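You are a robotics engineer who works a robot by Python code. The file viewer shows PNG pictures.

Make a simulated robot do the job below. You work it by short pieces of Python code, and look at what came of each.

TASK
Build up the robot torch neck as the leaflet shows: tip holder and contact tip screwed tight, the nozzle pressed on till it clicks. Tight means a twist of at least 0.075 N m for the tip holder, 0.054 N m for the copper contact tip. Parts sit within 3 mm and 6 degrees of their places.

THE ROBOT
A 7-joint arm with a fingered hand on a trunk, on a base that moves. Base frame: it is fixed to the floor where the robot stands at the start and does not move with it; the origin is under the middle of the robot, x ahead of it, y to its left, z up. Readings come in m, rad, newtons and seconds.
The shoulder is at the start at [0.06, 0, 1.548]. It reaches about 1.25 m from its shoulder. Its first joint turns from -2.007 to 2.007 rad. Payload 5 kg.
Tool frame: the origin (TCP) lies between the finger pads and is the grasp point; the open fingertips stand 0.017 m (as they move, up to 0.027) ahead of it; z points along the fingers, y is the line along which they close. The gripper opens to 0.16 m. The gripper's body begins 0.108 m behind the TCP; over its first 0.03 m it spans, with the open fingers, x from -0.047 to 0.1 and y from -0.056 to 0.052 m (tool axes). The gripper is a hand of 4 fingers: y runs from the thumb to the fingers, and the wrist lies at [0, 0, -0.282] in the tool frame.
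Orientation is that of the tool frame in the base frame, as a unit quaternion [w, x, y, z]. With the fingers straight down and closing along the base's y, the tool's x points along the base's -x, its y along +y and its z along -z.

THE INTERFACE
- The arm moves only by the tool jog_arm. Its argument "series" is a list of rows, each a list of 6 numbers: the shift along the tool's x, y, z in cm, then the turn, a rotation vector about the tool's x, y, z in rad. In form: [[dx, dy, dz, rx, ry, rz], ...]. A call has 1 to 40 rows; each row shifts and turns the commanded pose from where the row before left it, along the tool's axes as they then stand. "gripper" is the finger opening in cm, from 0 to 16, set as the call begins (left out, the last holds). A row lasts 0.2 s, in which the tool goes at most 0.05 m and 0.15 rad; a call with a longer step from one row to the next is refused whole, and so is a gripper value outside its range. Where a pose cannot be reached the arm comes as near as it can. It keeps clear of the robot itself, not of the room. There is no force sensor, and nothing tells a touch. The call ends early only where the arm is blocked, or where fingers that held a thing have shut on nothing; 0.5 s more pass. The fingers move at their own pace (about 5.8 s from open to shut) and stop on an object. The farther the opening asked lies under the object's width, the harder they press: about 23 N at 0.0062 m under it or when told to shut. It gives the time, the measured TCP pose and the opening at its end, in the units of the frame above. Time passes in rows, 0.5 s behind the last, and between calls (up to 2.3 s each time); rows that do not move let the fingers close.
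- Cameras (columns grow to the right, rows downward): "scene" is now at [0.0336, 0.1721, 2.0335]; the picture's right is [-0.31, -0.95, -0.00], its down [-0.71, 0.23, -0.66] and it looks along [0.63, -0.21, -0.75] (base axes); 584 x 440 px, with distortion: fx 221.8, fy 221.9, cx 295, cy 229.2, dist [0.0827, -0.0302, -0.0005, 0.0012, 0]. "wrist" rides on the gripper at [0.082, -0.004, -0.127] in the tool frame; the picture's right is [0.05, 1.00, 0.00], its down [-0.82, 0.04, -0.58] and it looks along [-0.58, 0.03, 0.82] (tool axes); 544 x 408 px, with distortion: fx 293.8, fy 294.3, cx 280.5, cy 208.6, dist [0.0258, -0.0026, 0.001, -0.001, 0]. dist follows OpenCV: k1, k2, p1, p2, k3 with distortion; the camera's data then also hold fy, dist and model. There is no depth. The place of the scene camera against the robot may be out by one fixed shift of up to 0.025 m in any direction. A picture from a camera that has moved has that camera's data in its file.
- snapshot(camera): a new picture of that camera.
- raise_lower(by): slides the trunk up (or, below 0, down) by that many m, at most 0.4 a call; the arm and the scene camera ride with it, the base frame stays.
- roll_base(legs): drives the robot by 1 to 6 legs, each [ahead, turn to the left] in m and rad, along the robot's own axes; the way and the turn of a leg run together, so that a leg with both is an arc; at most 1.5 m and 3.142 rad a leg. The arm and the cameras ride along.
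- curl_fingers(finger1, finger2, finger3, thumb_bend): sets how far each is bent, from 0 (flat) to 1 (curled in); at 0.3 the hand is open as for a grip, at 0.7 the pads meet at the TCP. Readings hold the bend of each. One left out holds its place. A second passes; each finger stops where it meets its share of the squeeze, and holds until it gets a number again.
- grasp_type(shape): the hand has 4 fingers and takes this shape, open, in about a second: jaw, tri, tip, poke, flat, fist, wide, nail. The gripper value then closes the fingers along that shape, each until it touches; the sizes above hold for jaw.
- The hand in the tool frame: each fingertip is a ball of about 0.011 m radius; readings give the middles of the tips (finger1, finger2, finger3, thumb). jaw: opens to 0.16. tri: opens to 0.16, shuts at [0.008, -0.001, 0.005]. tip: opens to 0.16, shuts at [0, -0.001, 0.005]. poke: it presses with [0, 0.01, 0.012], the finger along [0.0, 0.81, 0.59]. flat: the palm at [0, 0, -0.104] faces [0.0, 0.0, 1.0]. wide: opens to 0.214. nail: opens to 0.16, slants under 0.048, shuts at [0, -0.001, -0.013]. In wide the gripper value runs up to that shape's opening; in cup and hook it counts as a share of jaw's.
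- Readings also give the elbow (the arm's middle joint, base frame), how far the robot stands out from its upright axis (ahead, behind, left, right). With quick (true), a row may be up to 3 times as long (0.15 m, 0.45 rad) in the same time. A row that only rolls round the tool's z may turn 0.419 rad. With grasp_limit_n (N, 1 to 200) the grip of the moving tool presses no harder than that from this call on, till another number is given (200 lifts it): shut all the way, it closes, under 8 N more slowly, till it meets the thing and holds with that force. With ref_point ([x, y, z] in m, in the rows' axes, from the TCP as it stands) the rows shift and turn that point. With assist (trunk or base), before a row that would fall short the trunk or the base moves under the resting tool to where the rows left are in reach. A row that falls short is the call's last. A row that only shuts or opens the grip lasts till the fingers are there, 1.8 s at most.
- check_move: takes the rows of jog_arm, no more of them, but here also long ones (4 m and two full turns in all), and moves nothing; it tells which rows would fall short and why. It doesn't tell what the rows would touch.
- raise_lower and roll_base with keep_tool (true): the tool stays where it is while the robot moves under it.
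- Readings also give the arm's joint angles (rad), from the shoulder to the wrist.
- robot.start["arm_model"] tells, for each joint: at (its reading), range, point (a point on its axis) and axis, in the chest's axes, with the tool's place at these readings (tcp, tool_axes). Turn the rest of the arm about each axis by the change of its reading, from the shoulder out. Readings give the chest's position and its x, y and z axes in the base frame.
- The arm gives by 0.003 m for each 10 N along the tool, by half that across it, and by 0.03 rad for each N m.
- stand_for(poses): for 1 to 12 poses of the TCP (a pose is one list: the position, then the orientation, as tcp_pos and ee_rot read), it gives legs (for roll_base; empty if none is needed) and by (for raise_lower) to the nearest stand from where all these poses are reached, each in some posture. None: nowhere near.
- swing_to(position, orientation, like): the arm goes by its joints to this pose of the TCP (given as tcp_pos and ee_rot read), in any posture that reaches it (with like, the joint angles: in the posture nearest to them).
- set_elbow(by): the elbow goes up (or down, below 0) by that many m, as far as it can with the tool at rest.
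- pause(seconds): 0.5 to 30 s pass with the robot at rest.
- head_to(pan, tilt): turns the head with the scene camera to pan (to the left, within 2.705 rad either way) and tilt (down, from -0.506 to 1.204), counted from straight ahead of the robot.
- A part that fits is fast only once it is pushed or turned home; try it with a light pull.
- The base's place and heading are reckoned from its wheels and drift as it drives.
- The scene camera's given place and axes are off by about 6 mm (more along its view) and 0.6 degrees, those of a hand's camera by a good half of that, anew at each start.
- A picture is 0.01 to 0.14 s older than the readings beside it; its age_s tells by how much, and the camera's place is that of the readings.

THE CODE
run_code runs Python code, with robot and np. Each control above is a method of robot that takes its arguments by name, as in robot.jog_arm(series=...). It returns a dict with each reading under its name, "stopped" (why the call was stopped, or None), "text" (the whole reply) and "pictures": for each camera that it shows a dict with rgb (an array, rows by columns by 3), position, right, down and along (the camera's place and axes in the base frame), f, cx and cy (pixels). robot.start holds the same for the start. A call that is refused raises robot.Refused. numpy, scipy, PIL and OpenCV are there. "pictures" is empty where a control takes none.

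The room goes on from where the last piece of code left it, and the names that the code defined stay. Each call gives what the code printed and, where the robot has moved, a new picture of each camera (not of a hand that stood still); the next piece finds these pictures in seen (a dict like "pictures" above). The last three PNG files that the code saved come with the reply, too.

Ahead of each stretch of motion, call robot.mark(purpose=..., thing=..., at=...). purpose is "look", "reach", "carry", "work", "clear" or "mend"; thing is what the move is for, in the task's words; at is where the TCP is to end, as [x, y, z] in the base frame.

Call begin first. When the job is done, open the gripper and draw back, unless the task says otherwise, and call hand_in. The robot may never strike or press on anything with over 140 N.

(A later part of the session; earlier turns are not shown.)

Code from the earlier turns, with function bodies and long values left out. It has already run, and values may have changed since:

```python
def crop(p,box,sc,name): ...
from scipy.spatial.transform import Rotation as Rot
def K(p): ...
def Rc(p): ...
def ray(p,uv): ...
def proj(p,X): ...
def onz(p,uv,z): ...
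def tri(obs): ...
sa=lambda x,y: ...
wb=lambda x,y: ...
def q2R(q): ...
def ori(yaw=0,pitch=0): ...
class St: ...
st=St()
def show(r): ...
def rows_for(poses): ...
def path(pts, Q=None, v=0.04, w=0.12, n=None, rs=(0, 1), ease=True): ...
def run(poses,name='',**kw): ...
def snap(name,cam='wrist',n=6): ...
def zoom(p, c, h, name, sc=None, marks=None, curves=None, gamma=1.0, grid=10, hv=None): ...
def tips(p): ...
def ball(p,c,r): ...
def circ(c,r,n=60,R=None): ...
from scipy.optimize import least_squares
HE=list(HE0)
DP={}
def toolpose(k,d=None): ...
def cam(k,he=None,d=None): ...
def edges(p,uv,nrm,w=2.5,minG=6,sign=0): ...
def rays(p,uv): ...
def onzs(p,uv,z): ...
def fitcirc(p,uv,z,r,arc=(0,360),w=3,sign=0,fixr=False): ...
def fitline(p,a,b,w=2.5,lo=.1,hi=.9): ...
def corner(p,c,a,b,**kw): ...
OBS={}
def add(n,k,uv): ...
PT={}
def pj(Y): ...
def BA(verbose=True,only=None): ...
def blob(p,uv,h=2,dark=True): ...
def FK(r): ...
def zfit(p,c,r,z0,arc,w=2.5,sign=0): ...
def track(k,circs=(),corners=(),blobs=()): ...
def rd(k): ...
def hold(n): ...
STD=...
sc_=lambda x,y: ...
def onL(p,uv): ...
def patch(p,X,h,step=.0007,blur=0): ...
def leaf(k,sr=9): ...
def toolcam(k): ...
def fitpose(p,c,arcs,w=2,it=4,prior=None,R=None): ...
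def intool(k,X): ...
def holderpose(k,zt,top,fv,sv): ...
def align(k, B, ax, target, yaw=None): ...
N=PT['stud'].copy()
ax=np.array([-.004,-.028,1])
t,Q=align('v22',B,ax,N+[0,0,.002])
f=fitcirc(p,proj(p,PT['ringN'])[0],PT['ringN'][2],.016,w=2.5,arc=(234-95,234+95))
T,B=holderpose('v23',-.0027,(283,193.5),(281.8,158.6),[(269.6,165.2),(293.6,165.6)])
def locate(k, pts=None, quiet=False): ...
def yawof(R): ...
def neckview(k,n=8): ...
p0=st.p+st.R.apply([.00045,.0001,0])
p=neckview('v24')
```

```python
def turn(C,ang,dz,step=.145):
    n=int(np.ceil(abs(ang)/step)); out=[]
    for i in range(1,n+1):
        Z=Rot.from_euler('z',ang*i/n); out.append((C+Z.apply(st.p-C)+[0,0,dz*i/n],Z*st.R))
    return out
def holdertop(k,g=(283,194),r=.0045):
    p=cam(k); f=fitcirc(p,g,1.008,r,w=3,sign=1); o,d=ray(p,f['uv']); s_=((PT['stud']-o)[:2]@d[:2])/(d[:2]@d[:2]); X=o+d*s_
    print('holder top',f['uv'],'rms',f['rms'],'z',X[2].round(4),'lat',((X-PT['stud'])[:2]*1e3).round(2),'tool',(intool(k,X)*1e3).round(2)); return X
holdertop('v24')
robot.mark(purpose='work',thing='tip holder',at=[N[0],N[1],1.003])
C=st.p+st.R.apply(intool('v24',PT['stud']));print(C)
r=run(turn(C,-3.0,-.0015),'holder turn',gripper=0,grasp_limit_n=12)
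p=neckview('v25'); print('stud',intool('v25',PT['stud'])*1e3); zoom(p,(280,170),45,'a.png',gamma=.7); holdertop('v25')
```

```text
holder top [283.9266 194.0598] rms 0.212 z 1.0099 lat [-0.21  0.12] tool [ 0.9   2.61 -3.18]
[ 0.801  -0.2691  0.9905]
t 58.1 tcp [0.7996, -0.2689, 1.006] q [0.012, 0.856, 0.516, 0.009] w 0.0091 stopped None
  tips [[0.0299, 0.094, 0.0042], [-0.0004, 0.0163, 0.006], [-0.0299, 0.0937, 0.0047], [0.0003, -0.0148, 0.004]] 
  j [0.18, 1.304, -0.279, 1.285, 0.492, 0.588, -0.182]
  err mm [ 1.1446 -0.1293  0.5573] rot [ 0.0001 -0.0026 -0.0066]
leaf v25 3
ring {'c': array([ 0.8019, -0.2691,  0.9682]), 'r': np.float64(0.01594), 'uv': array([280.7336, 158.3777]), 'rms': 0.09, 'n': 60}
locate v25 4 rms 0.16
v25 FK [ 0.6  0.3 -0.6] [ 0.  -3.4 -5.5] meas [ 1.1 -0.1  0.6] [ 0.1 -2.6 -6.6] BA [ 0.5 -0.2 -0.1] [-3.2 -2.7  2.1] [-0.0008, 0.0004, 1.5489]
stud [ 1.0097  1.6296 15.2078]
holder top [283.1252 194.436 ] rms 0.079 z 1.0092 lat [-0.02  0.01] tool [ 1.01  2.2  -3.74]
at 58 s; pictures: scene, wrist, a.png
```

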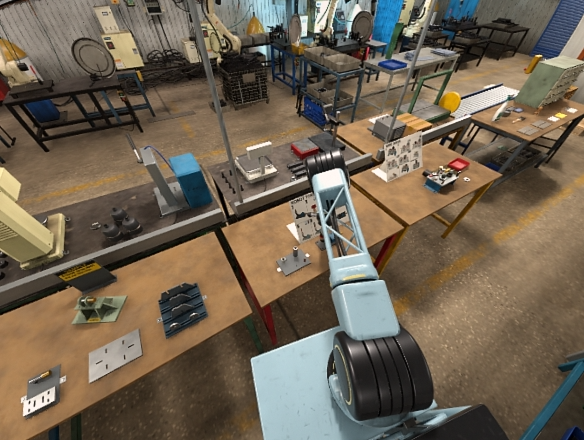

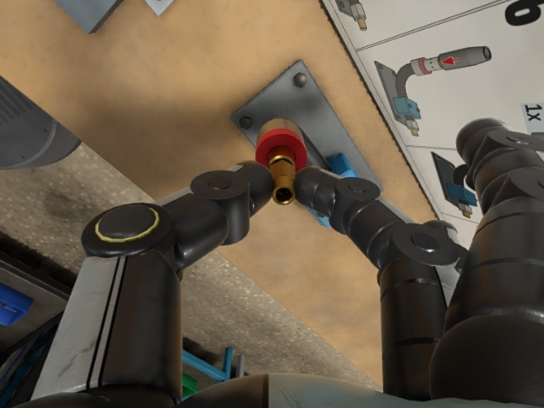

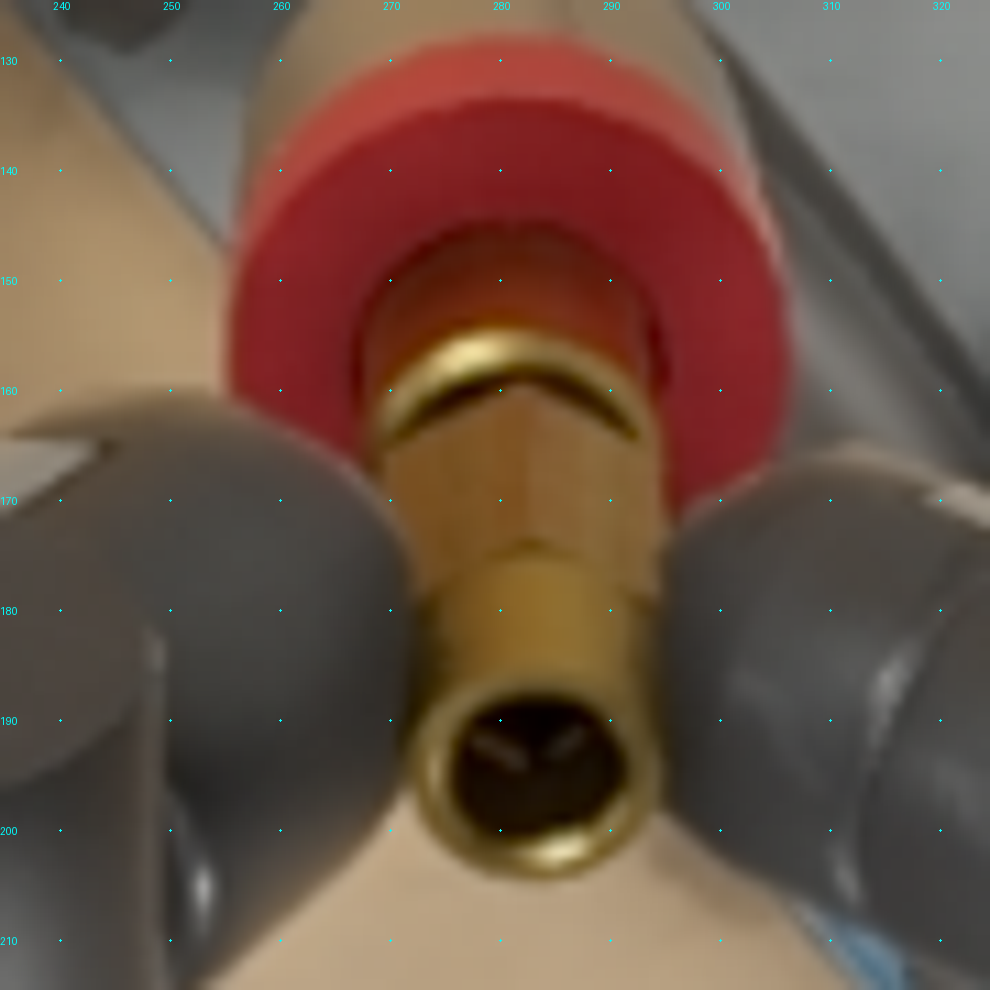

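```python
print([l for l in st.r['text'].split('\n') if 'allow' in l])
P=turn(C,-3.28,-.0012); print(robot.check_move(series=rows_for(P))['text'])
r=run(P,'holder turn')
p=neckview('v26'); print('stud',intool('v26',PT['stud'])*1e3); zoom(p,(280,170),45,'a.png',gamma=.7); holdertop('v26')
print([l for l in st.r['text'].split('\n') if 'allow' in l])
```

```text
["joints allow a turn about the tool's z of: [3.491, -3.665]"]
every row is in reach
fingertips at the last pose, as now bent (base frame): [[0.709, -0.24, 1.0], [0.79, -0.26, 0.996], [0.744, -0.191, 0.999], [0.815, -0.279, 0.997]]
t 63.2 tcp [0.8023, -0.268, 1.0046] q [-0.006, -0.455, 0.89, 0.011] w 0.0097 stopped None
  tips [[0.0299, 0.094, 0.0042], [-0.0004, 0.0163, 0.006], [-0.0299, 0.0937, 0.0047], [0.0003, -0.0157, 0.0045]] 
  j [-0.084, 1.497, -0.817, 1.21, 1.155, 0.937, 2.817]
  err mm [-1.0771  1.8051  0.3573] rot [-0.0006 -0.0027 -0.008 ]
leaf v26 8
ring {'c': array([ 0.8006, -0.2675,  0.9682]), 'r': np.float64(0.01589), 'uv': array([280.3435, 159.7311]), 'rms': 0.106, 'n': 51}
locate v26 9 rms 0.1
v26 FK [-0.9  1.4  1. ] [ 0.1 -0.3 -7.5] meas [-1.1  1.8  0.4] [-0.6 -2.7 -8. ] BA [-0.3  0.6 -0.1] [-0.4 -1.9 -3.8] [-0.0005, -0.0007, 1.5464]
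stud [ 0.8652  1.2597 13.9335]
holder top [282.6362 195.5523] rms 0.247 z 1.0088 lat [-0.19  0.11] tool [ 0.91  1.95 -4.64]
["joints allow a turn about the tool's z of: [0.175, -6.283]"]
at 63 s; pictures: scene, wrist, a.png
```

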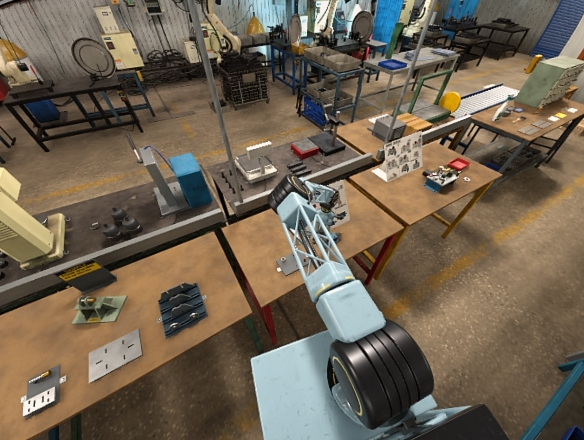

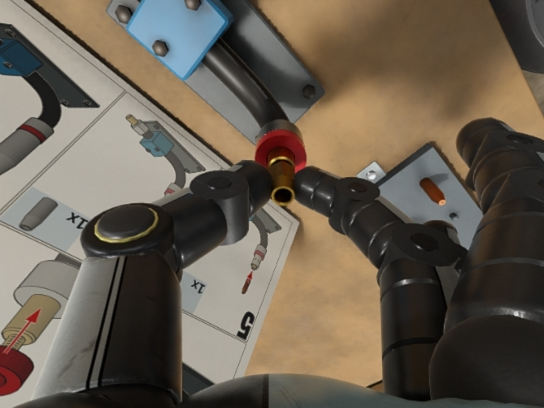

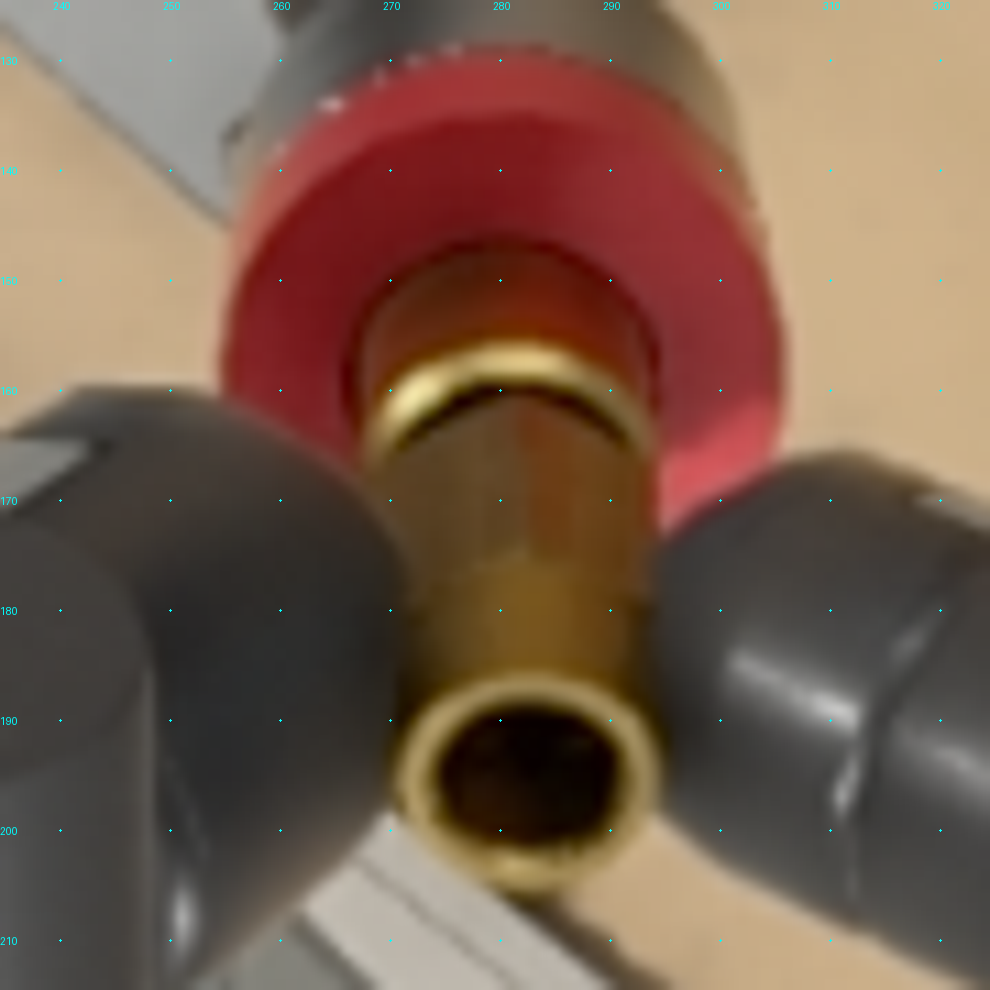

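```python
ob=[]
for k in ['v1','v15','v17','v18','v22']:
    p=cam(k); f=fitcirc(p,proj(p,np.r_[N[:2],.981])[0],.981,.007,w=1.2,sign=-1); ob.append((p,f['uv'])); print(k,f)
print(tri(ob))
Y0=0.95-0.006
def roll(ang,step=.41):
    n=int(np.ceil(abs(ang)/step)); return [(st.p.copy(),st.R*Rot.from_rotvec([0,0,ang*i/n])) for i in range(1,n+1)]
def chain(*fs):
    p,R=st.p.copy(),st.R; out=[]
    for f in fs:
        P=f(); out+=P; st.p,st.R=P[-1]
    st.p,st.R=p,R; return out
_rf=rows_for
def rows_for(poses): return [[0.0 if abs(v)<1e-7 else v for v in r] for r in _rf(poses)]
tg=np.array([N[0],N[1],1.0005])
P=chain(lambda:hold(1),lambda:path([tg],ori(Y0,0),n=2),lambda:roll(-2*np.pi))
print(robot.check_move(series=rows_for(P))['text'])
r=run(P,'wind back',gripper=2.5)
p=neckview('v27'); print('stud',intool('v27',PT['stud'])*1e3); zoom(p,(280,175),45,'a.png',gamma=.7); holdertop('v27',proj(p,np.r_[N[:2],1.009])[0])
print([l for l in st.r['text'].split('\n') if 'allow' in l])
```

```text
v1 {'c': array([ 0.8005, -0.2693,  0.981 ]), 'r': np.float64(0.00747), 'uv': array([340.3654, 174.8141]), 'rms': 0.533, 'n': 56}
v15 {'c': array([ 0.8012, -0.2691,  0.981 ]), 'r': np.float64(0.00702), 'uv': array([278.5491, 135.2268]), 'rms': 0.16, 'n': 56}
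v17 {'c': array([ 0.8013, -0.2691,  0.981 ]), 'r': np.float64(0.00709), 'uv': array([277.1764, 216.2929]), 'rms': 0.155, 'n': 42}
v18 {'c': array([ 0.8013, -0.269 ,  0.981 ]), 'r': np.float64(0.00704), 'uv': array([266.1537, 172.4004]), 'rms': 0.256, 'n': 47}
v22 {'c': array([ 0.8014, -0.2689,  0.981 ]), 'r': np.float64(0.0069), 'uv': array([279.5975, 145.96  ]), 'rms': 0.173, 'n': 34}
(array([ 0.8014, -0.2691,  0.9807]), [array([0. , 0.4]), array([0.1, 0. ]), array([ 0.1, -0.4]), array([-0. , -0.2]), array([-0.1, -0.5])])
every row is in reach
fingertips at the last pose, as now bent (base frame): [[0.707, -0.238, 0.994], [0.788, -0.26, 0.992], [0.742, -0.189, 0.993], [0.814, -0.278, 0.994]]
t 68.5 tcp [0.8012, -0.2699, 0.9974] q [-0.002, -0.456, 0.89, 0.001] w 0.0252 stopped None
  tips [[0.0292, 0.1245, -0.0151], [-0.0007, 0.0234, 0.0061], [-0.0304, 0.1237, -0.0149], [-0.0004, -0.0266, 0.0036]] 
  j [0.651, 1.388, 0.534, 1.234, -0.838, 0.744, -2.375]
  err mm [-0.2027 -1.0229 -3.1   ] rot [-0.      0.0045  0.003 ]
leaf v27 8
ring {'c': array([ 0.8007, -0.27  ,  0.9682]), 'r': np.float64(0.01583), 'uv': array([279.4428, 165.4828]), 'rms': 0.086, 'n': 52}
locate v27 9 rms 0.06
v27 FK [-0.5 -0.1 -0.6] [-1.4  4.3  3.3] meas [-0.2 -1.  -3.1] [-0.   4.5  3. ] BA [ 0.3 -0.3 -2.5] [-0.3  3.8  2.4] [-0.0002, -0.0016, 1.5454]
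stud [0.0559 0.4164 7.7755]
holder top [279.3473 203.2204] rms 0.168 z 1.0084 lat [ 0.08 -0.05] tool [  0.1    0.38 -10.38]
["joints allow a turn about the tool's z of: [6.283, -0.698]"]
at 68 s; pictures: scene, wrist, a.png
```

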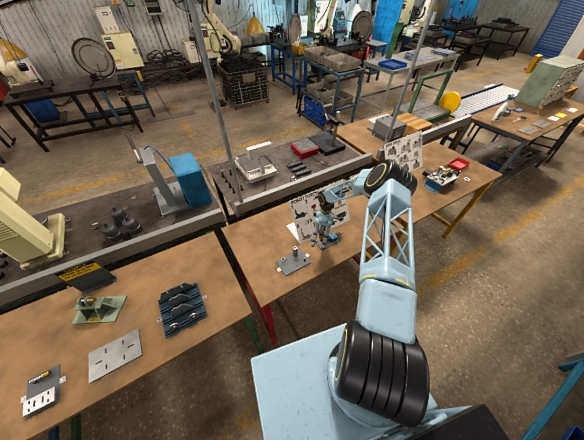

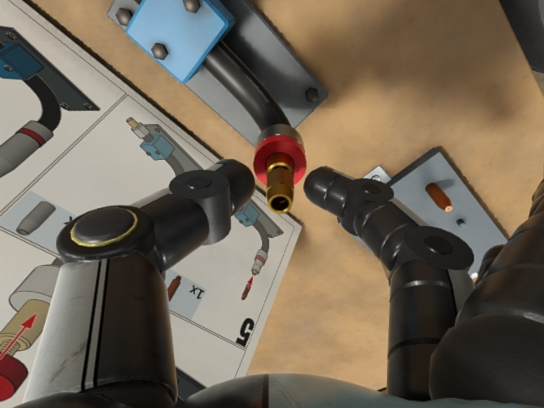

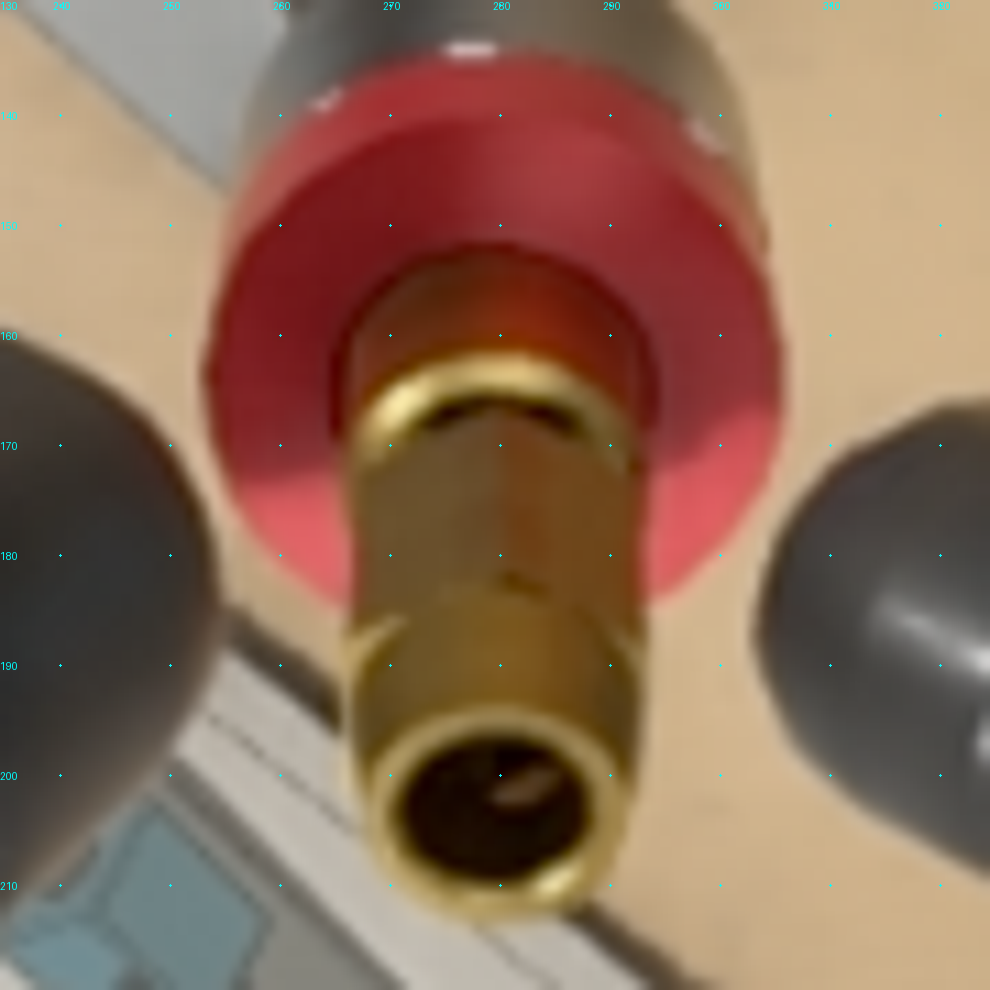

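```python
P=chain(lambda:hold(1),lambda:roll(2*np.pi,.2))
r=run(P,'holder turn 2',gripper=0,grasp_limit_n=15)
p=neckview('v28'); print('stud',intool('v28',PT['stud'])*1e3); zoom(p,(280,175),45,'a.png',gamma=.7); holdertop('v28',proj(p,np.r_[N[:2],1.0075])[0])
```

```text
t 76.3 tcp [0.8004, -0.269, 0.9962] q [0.0, -0.451, 0.892, -0.001] w 0.0094 stopped None
  tips [[0.03, 0.0946, 0.004], [-0.0004, 0.0152, 0.0064], [-0.0297, 0.0962, 0.004], [-0.0002, -0.0166, 0.0046]] 
  j [-0.007, 1.422, -0.628, 1.237, 0.967, 0.784, 2.876]
  err mm [-1.0027 -0.1229 -4.3   ] rot [-0.0018 -0.0009 -0.0078]
leaf v28 8
ring {'c': array([ 0.8001, -0.2688,  0.9682]), 'r': np.float64(0.01586), 'uv': array([279.7687, 166.863 ]), 'rms': 0.093, 'n': 50}
locate v28 9 rms 0.09
v28 FK [-0.1  1.5 -3.1] [ 0.1 -1.6 -5.5] meas [-1.  -0.1 -4.3] [-1.8 -0.9 -7.8] BA [ 0.1 -0.5 -3.9] [-0.9 -2.5  1.7] [-0.0005, -0.0003, 1.5485]
stud [-0.1364  0.4067  6.407 ]
holder top [279.4931 203.9579] rms 0.197 z 1.0073 lat [-0.08  0.05] tool [ -0.15   0.46 -10.65]
at 76 s; pictures: scene, wrist, a.png
```

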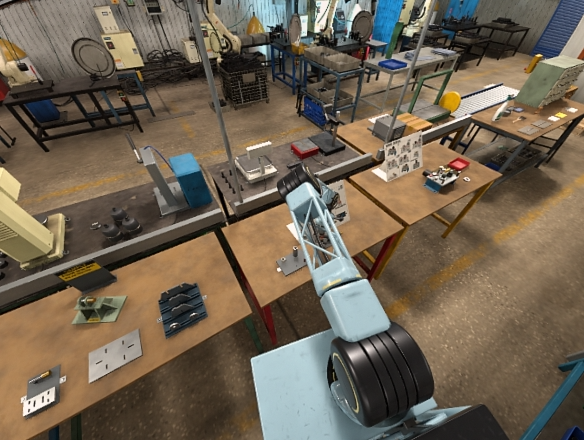

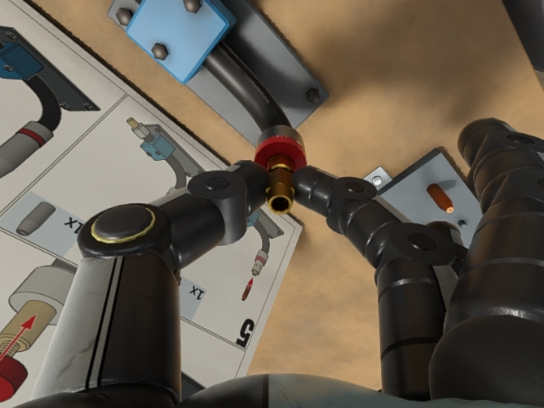

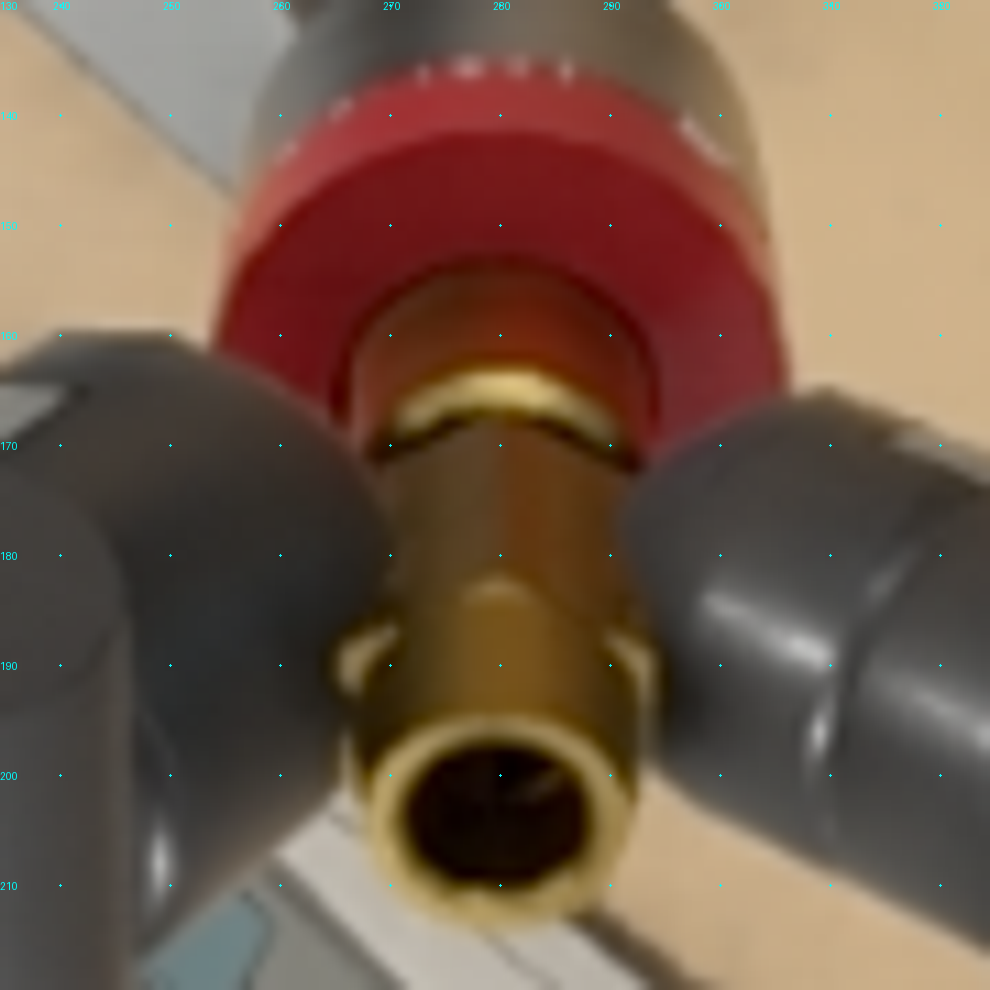

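```python
r=run(chain(lambda:hold(1),lambda:roll(-2*np.pi)),'wind back',gripper=2.4)
p=neckview('v29'); d=intool('v29',PT['stud']);print('stud',d*1e3); holdertop('v29',proj(p,np.r_[N[:2],1.0073])[0]); zoom(p,(280,175),45,'a.png',gamma=.7)
if np.hypot(*d[:2])<.0009 and .003<d[2]<.010:
    r=run(chain(lambda:hold(1),lambda:roll(2*np.pi,.2)),'holder turn 3',gripper=0)
    p=neckview('v30'); print('stud',intool('v30',PT['stud'])*1e3); zoom(p,(280,175),45,'b.png',gamma=.7); holdertop('v30',proj(p,np.r_[N[:2],1.006])[0])
```

```text
t 81.2 tcp [0.8009, -0.2705, 0.9974] q [-0.002, -0.455, 0.891, 0.0] w 0.0244 stopped None
  tips [[0.0303, 0.1253, -0.0149], [-0.0009, 0.0234, 0.0061], [-0.0301, 0.1232, -0.0132], [-0.0002, -0.0253, 0.0032]] 
  j [0.663, 1.398, 0.557, 1.232, -0.871, 0.754, -2.358]
  err mm [-0.5027 -1.6229 -3.1   ] rot [-0.0018  0.0036  0.0003]
leaf v29 8
ring {'c': array([ 0.8003, -0.27  ,  0.9682]), 'r': np.float64(0.01576), 'uv': array([280.2165, 166.1442]), 'rms': 0.074, 'n': 55}
locate v29 9 rms 0.06
v29 FK [-0.3 -0.3 -2.2] [-1.9  3.5  1.6] meas [-0.5 -1.6 -3.1] [-1.8  3.6  0.3] BA [ 0.3 -1.  -2.3] [-2.1  3.5  0.6] [-0.0008, -0.0003, 1.5486]
stud [-0.4514  0.8271  7.9567]
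holder top [280.3545 202.6056] rms 0.187 z 1.0073 lat [-0.03  0.02] tool [-0.38  0.89 -9.1 ]
at 81 s; pictures: scene, wrist, a.png
```

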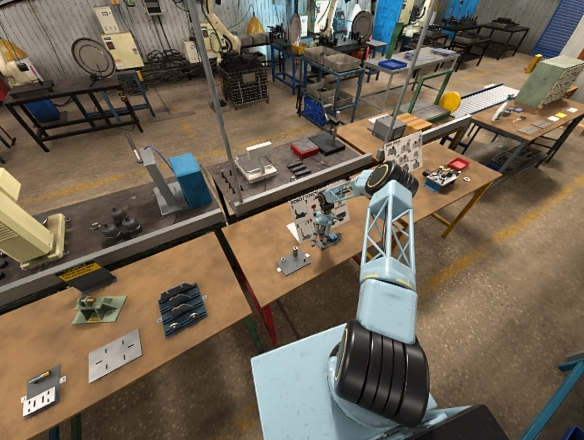

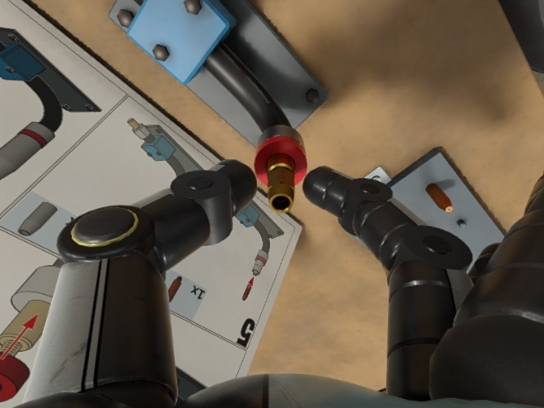

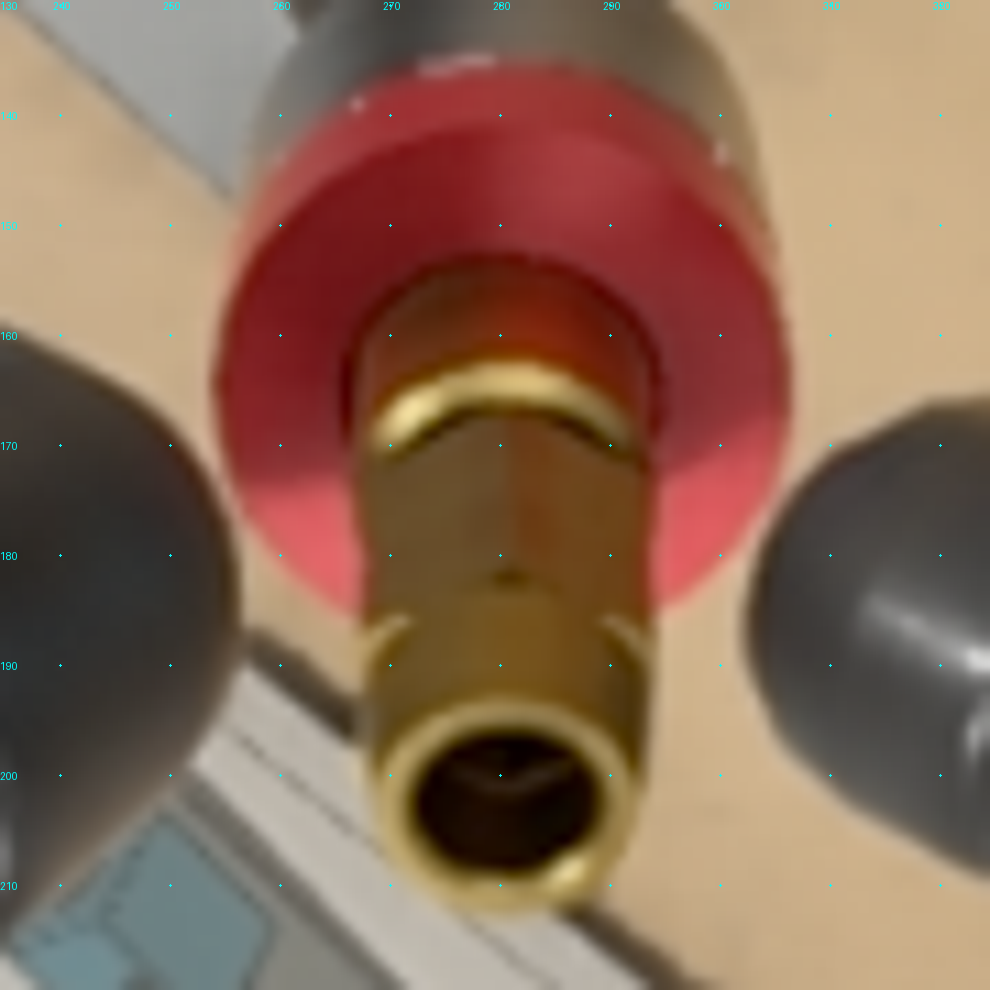

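```python
st.p=st.p+[0,0,-.0023]
def regrip_turn(d,ang,name,**kw):
    t=st.p+st.R.apply([.6*d[0],.6*(d[1]-.0002),.0007])
    return run(chain(lambda:[(t,st.R)],lambda:hold(2),lambda:roll(ang,.2)),name,gripper=0,**kw)
r=regrip_turn(d,2*np.pi,'holder turn 3')
p=neckview('v30'); print('stud',intool('v30',PT['stud'])*1e3); zoom(p,(280,175),45,'a.png',gamma=.7); holdertop('v30',proj(p,np.r_[N[:2],1.006])[0])
```

```text
t 90.0 tcp [0.8002, -0.2689, 0.996] q [-0.002, -0.454, 0.891, 0.0] w 0.0099 stopped None
  tips [[0.0303, 0.0953, 0.0038], [0.0008, 0.014, 0.0056], [-0.0302, 0.1, 0.003], [0.0004, -0.0171, 0.0031]] 
  j [-0.002, 1.421, -0.621, 1.234, 0.953, 0.782, 2.88]
  err mm [-1.0568 -0.4629 -1.5   ] rot [-0.0018  0.0036 -0.0015]
leaf v30 8
ring {'c': array([ 0.8   , -0.2689,  0.9682]), 'r': np.float64(0.01589), 'uv': array([279.1194, 166.9571]), 'rms': 0.076, 'n': 49}
locate v30 9 rms 0.07
v30 FK [-0.5 -0.  -0.5] [-1.   1.5 -1.8] meas [-1.1 -0.5 -1.5] [-1.8  3.6 -1.5] BA [ 0.2 -0.7 -1.2] [-1.5  2.1 -2.8] [0.0005, 0.0002, 1.5487]
stud [-0.0215  0.1844  6.0951]
holder top [279.1255 202.9326] rms 0.213 z 1.0063 lat [-0.06  0.04] tool [  0.02   0.27 -10.03]
at 90 s; pictures: scene, wrist, a.png
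```

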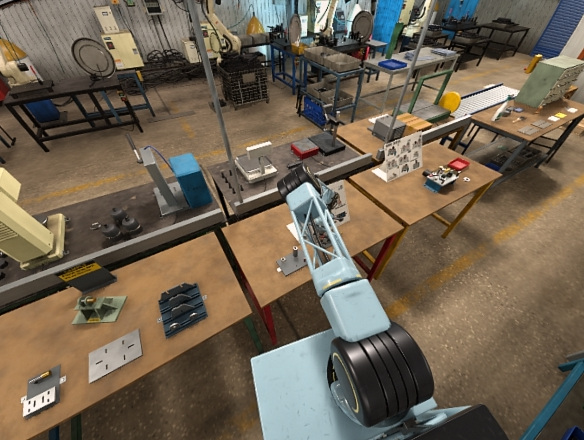

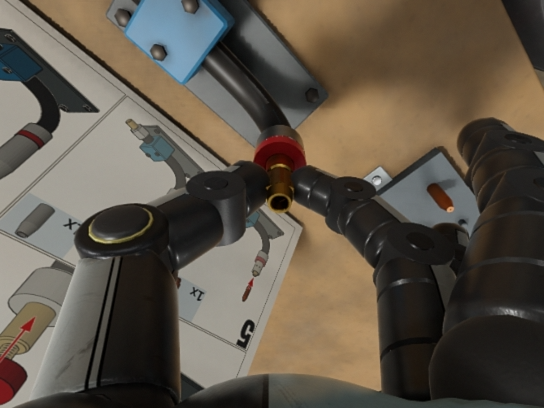

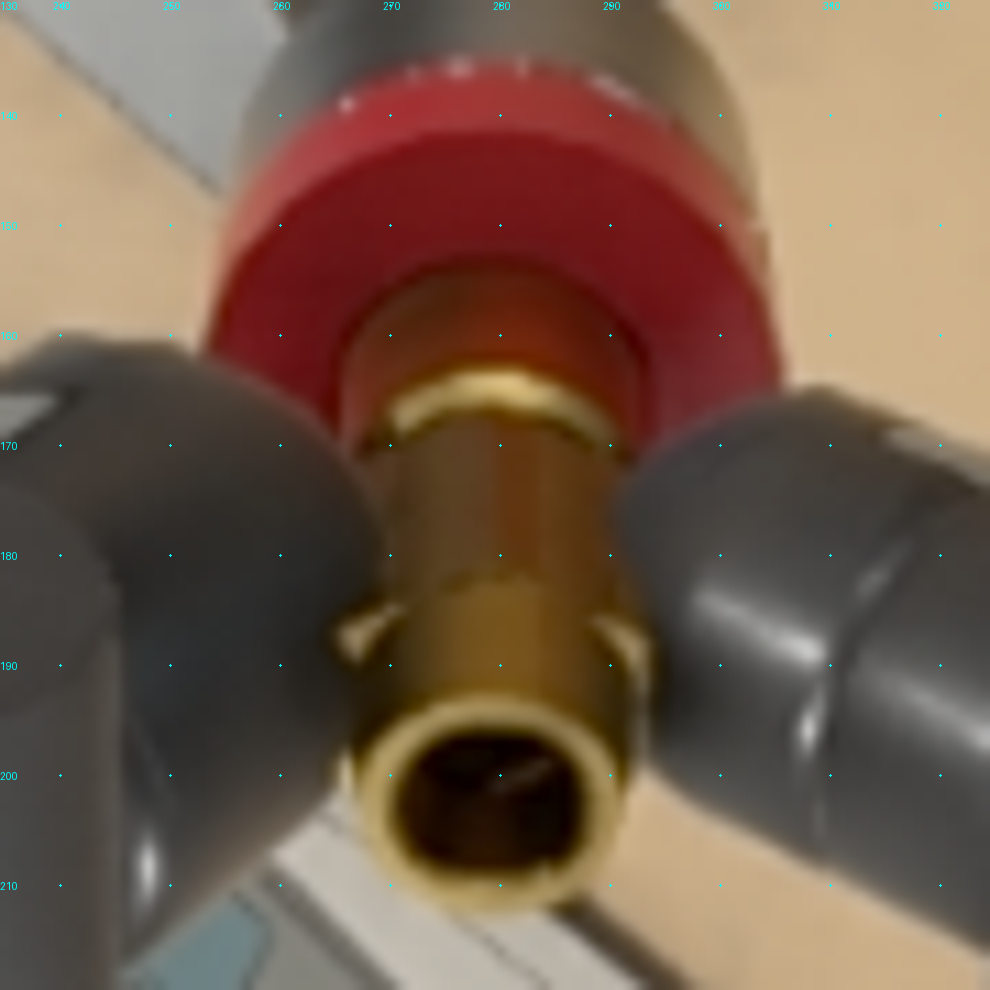

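```python
r=run(chain(lambda:hold(1),lambda:roll(-2*np.pi)),'wind back',gripper=2.4)
p=neckview('v31'); d=intool('v31',PT['stud']);print('stud',d*1e3); holdertop('v31',proj(p,np.r_[N[:2],1.0063])[0]); zoom(p,(280,175),45,'a.png',gamma=.7)
if np.hypot(*d[:2])<.002 and .003<d[2]<.010:
    r=regrip_turn(d,3.4,'holder turn 4a')
    p=neckview('v32'); print('stud',intool('v32',PT['stud'])*1e3); zoom(p,(280,175),45,'b.png',gamma=.7); holdertop('v32',proj(p,np.r_[N[:2],1.0057])[0])
```

```text
t 95.5 tcp [0.801, -0.2674, 0.9961] q [-0.002, -0.455, 0.89, 0.001] w 0.0246 stopped None
  tips [[0.0307, 0.1256, -0.0152], [-0.0008, 0.0235, 0.0063], [-0.0309, 0.1229, -0.0126], [0.0002, -0.0252, 0.0043]] 
  j [0.674, 1.405, 0.578, 1.232, -0.897, 0.764, -2.346]
  err mm [-0.2568  1.0371 -1.4   ] rot [-0.      0.0045  0.0012]
leaf v31 8
ring {'c': array([ 0.8001, -0.2685,  0.9682]), 'r': np.float64(0.01564), 'uv': array([278.9968, 164.8011]), 'rms': 0.126, 'n': 53}
locate v31 9 rms 0.07
v31 FK [-0.1 -0.4  0.7] [-0.6  3.1  1. ] meas [-0.3  1.  -1.4] [-0.   4.5  1.2] BA [ 0.4 -0.3  0.6] [-1.6  4.   0.5] [0.0002, 0.0002, 1.5483]
stud [0.4172 0.0686 7.9251]
holder top [278.8978 199.4721] rms 0.213 z 1.0058 lat [-0.01  0.01] tool [ 0.47  0.12 -7.68]
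t 100.8 tcp [0.8014, -0.2689, 0.9939] q [0.0, 0.942, 0.335, 0.003] w 0.0108 stopped None
  tips [[0.03, 0.0953, 0.0042], [-0.0004, 0.0141, 0.0064], [-0.0303, 0.0959, 0.004], [0.0004, -0.0169, 0.0028]] 
  j [0.316, 1.311, -0.059, 1.237, 0.108, 0.592, 0.469]
  err mm [ 0.2262 -0.2139 -2.9   ] rot [ 0.002  -0.0057 -0.0022]
leaf v32 2
ring {'c': array([ 0.8026, -0.2679,  0.9682]), 'r': np.float64(0.0158), 'uv': array([279.0398, 166.3995]), 'rms': 0.224, 'n': 34}
locate v32 3 rms 0.09
v32 FK [-0.3 -1.4 -0.7] [ 1.3 -5.6 -4.6] meas [ 0.2 -0.2 -2.9] [ 2.  -5.7 -2.2] BA [-0.4 -0.7 -1.4] [ 2.7 -6.   0.2] [0.0008, 0.0001, 1.5485]
stud [0.6619 0.0176 5.1674]
holder top [278.344  201.8647] rms 0.184 z 1.0056 lat [-0.13  0.14] tool [  0.75  -0.15 -10.22]
at 101 s; pictures: scene, wrist, a.png, b.png
```

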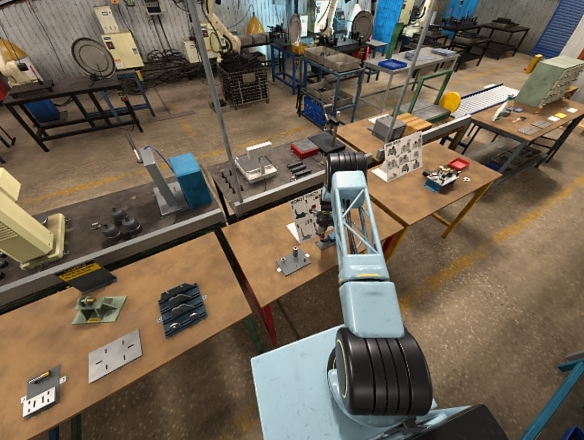

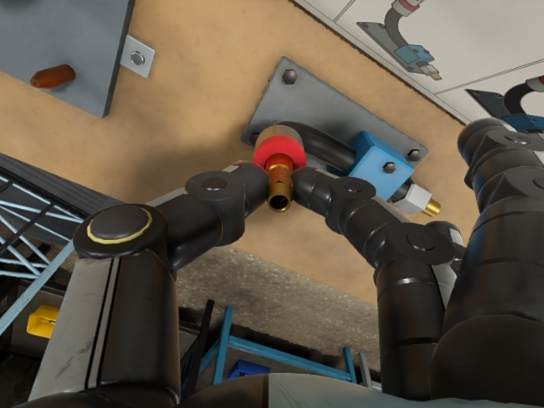

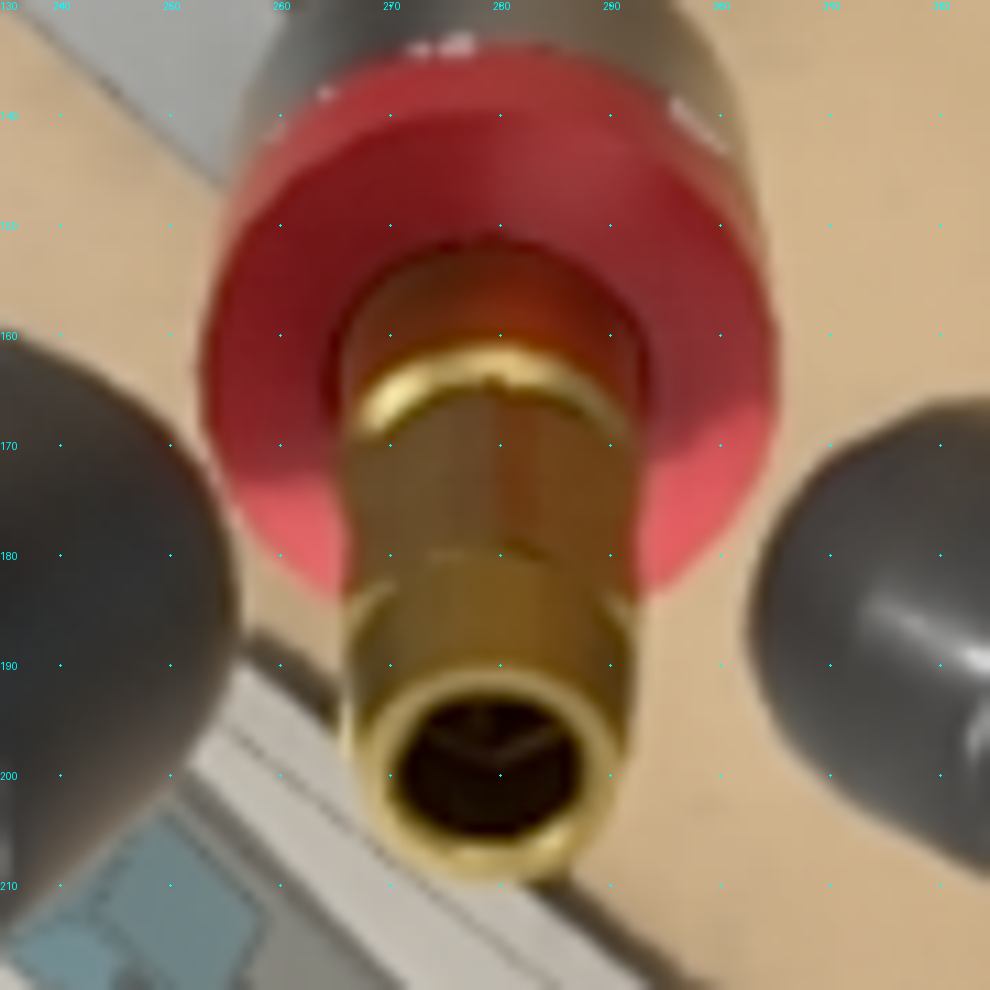

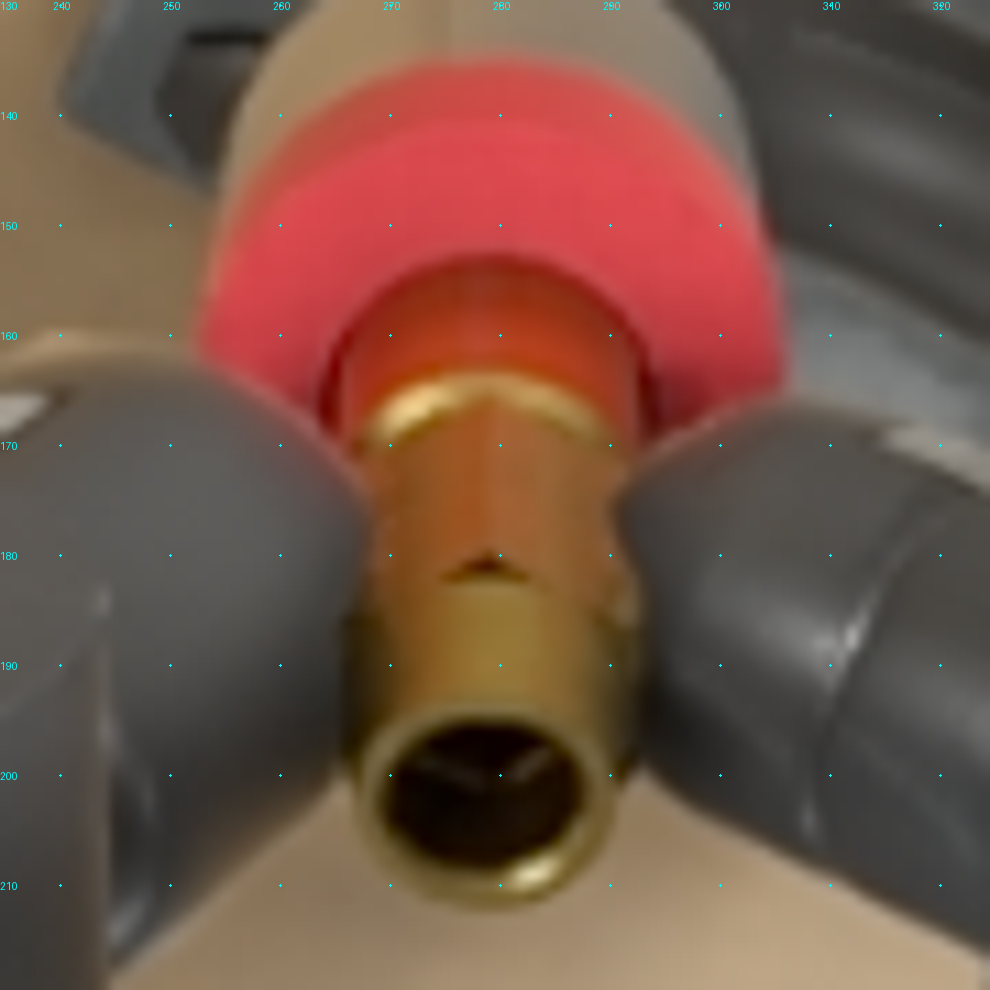

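```python
r=run(roll(1.5,.19),'holder turn 4b')
p=neckview('v33'); print('stud',intool('v33',PT['stud'])*1e3); zoom(p,(280,175),45,'a.png',gamma=.7); holdertop('v33',proj(p,np.r_[N[:2],1.0052])[0])
```

```text
t 102.7 tcp [0.801, -0.2684, 0.9937] q [-0.001, 0.916, -0.4, -0.003] w 0.0107 stopped None
  tips [[0.03, 0.0953, 0.0042], [-0.0004, 0.0141, 0.0064], [-0.0303, 0.0959, 0.004], [0.0004, -0.0169, 0.0028]] 
  j [0.15, 1.346, -0.346, 1.232, 0.574, 0.663, 1.691]
  err mm [-0.1738  0.2861 -3.1   ] rot [ 0.0042  0.0047 -0.009 ]
leaf v33 2
ring {'c': array([ 0.8018, -0.269 ,  0.9682]), 'r': np.float64(0.01593), 'uv': array([278.8205, 166.9933]), 'rms': 0.152, 'n': 42}
locate v33 3 rms 0.21
v33 FK [-1.2 -0.8 -0.6] [ 4.3  2.  -8.5] meas [-0.2  0.3 -3.1] [ 4.2  4.7 -9. ] BA [-0.4  0.  -2.2] [7.  3.2 7.1] [0.0012, 0.0001, 1.5467]
stud [ 0.6218 -0.0831  4.3577]
holder top [278.332 202.271] rms 0.181 z 1.0048 lat [0.01 0.01] tool [  0.52  -0.14 -10.22]
at 103 s; pictures: scene, wrist, a.png
```

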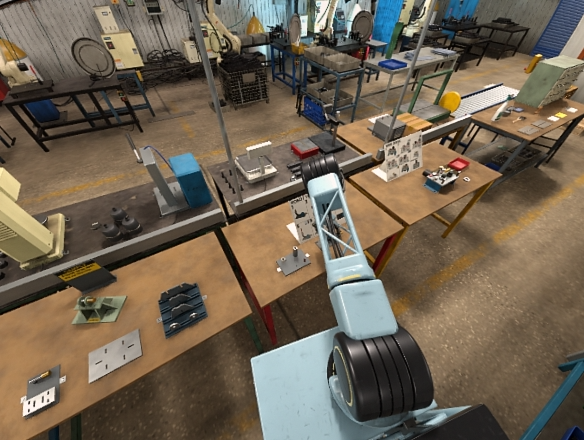

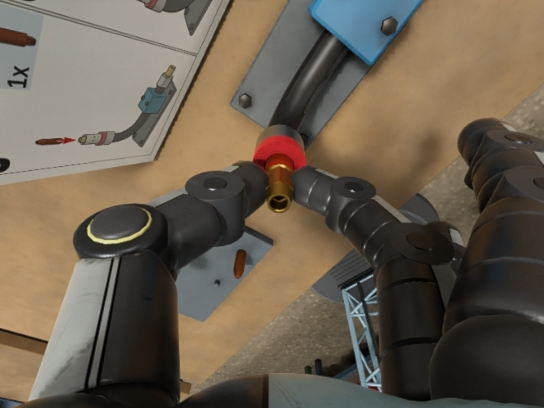

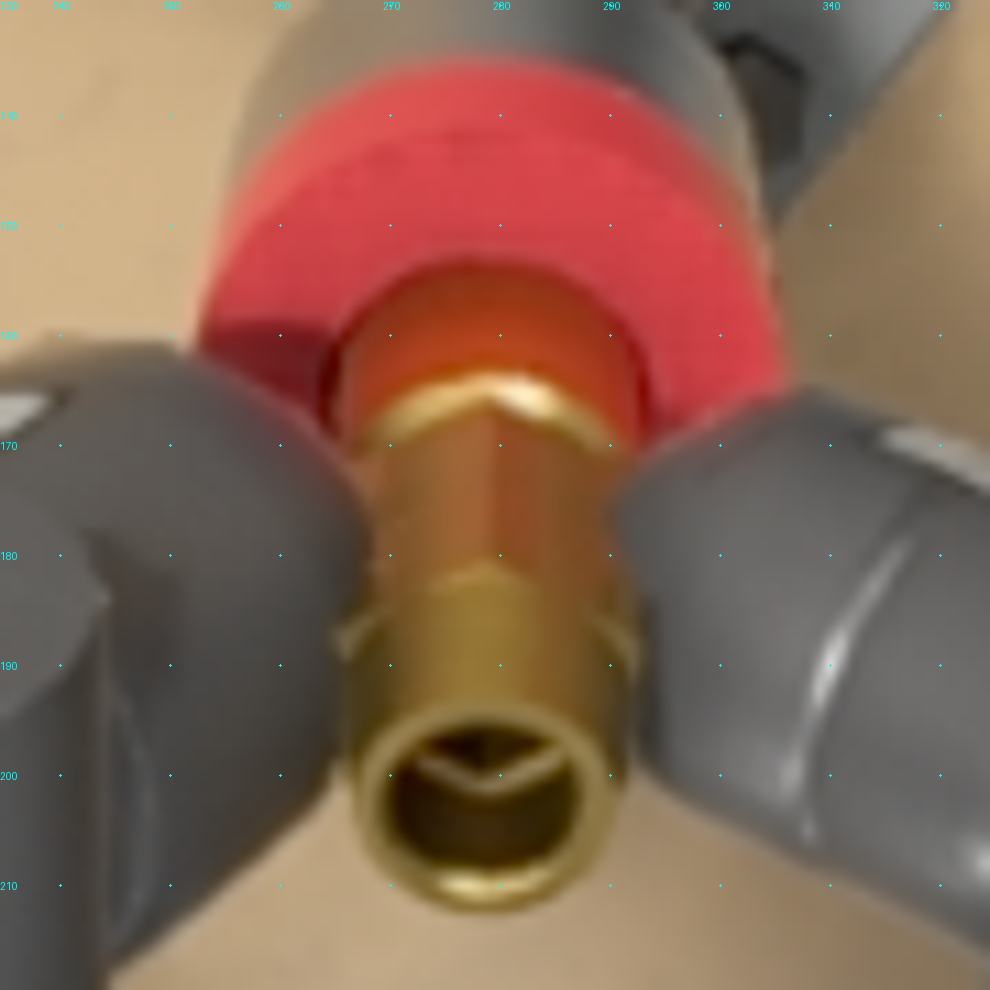

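```python
r=run(roll(2*np.pi-4.9,.18),'holder turn 4c')
p=neckview('v34'); print('stud',intool('v34',PT['stud'])*1e3); zoom(p,(280,175),45,'a.png',gamma=.7); holdertop('v34',proj(p,np.r_[N[:2],1.005])[0])
```

```text
t 105.1 tcp [0.8007, -0.2688, 0.9957] q [0.001, -0.456, 0.89, 0.002] w 0.0108 stopped None
  tips [[0.03, 0.0953, 0.0042], [-0.0004, 0.0141, 0.0064], [-0.0303, 0.0959, 0.004], [-0.0001, -0.0177, 0.0031]] 
  j [0.017, 1.407, -0.583, 1.237, 0.915, 0.761, 2.889]
  err mm [-0.4738 -0.1139 -1.1   ] rot [0.0045 0.     0.003 ]
leaf v34 8
ring {'c': array([ 0.8009, -0.2689,  0.9682]), 'r': np.float64(0.01591), 'uv': array([278.5445, 167.038 ]), 'rms': 0.076, 'n': 49}
locate v34 9 rms 0.08
v34 FK [0.1 1.6 0. ] [ 3.6 -3.2  1.7] meas [-0.5 -0.1 -1.1] [4.5 0.  3. ] BA [ 0.2 -0.1 -1.4] [ 2.9 -0.6  2.1] [0.0014, -0.0003, 1.5466]
stud [ 0.2513 -0.1188  5.1453]
holder top [278.3047 201.9201] rms 0.228 z 1.0048 lat [ 0.04 -0.02] tool [ 0.21 -0.14 -9.46]
at 105 s; pictures: scene, wrist, a.png
```

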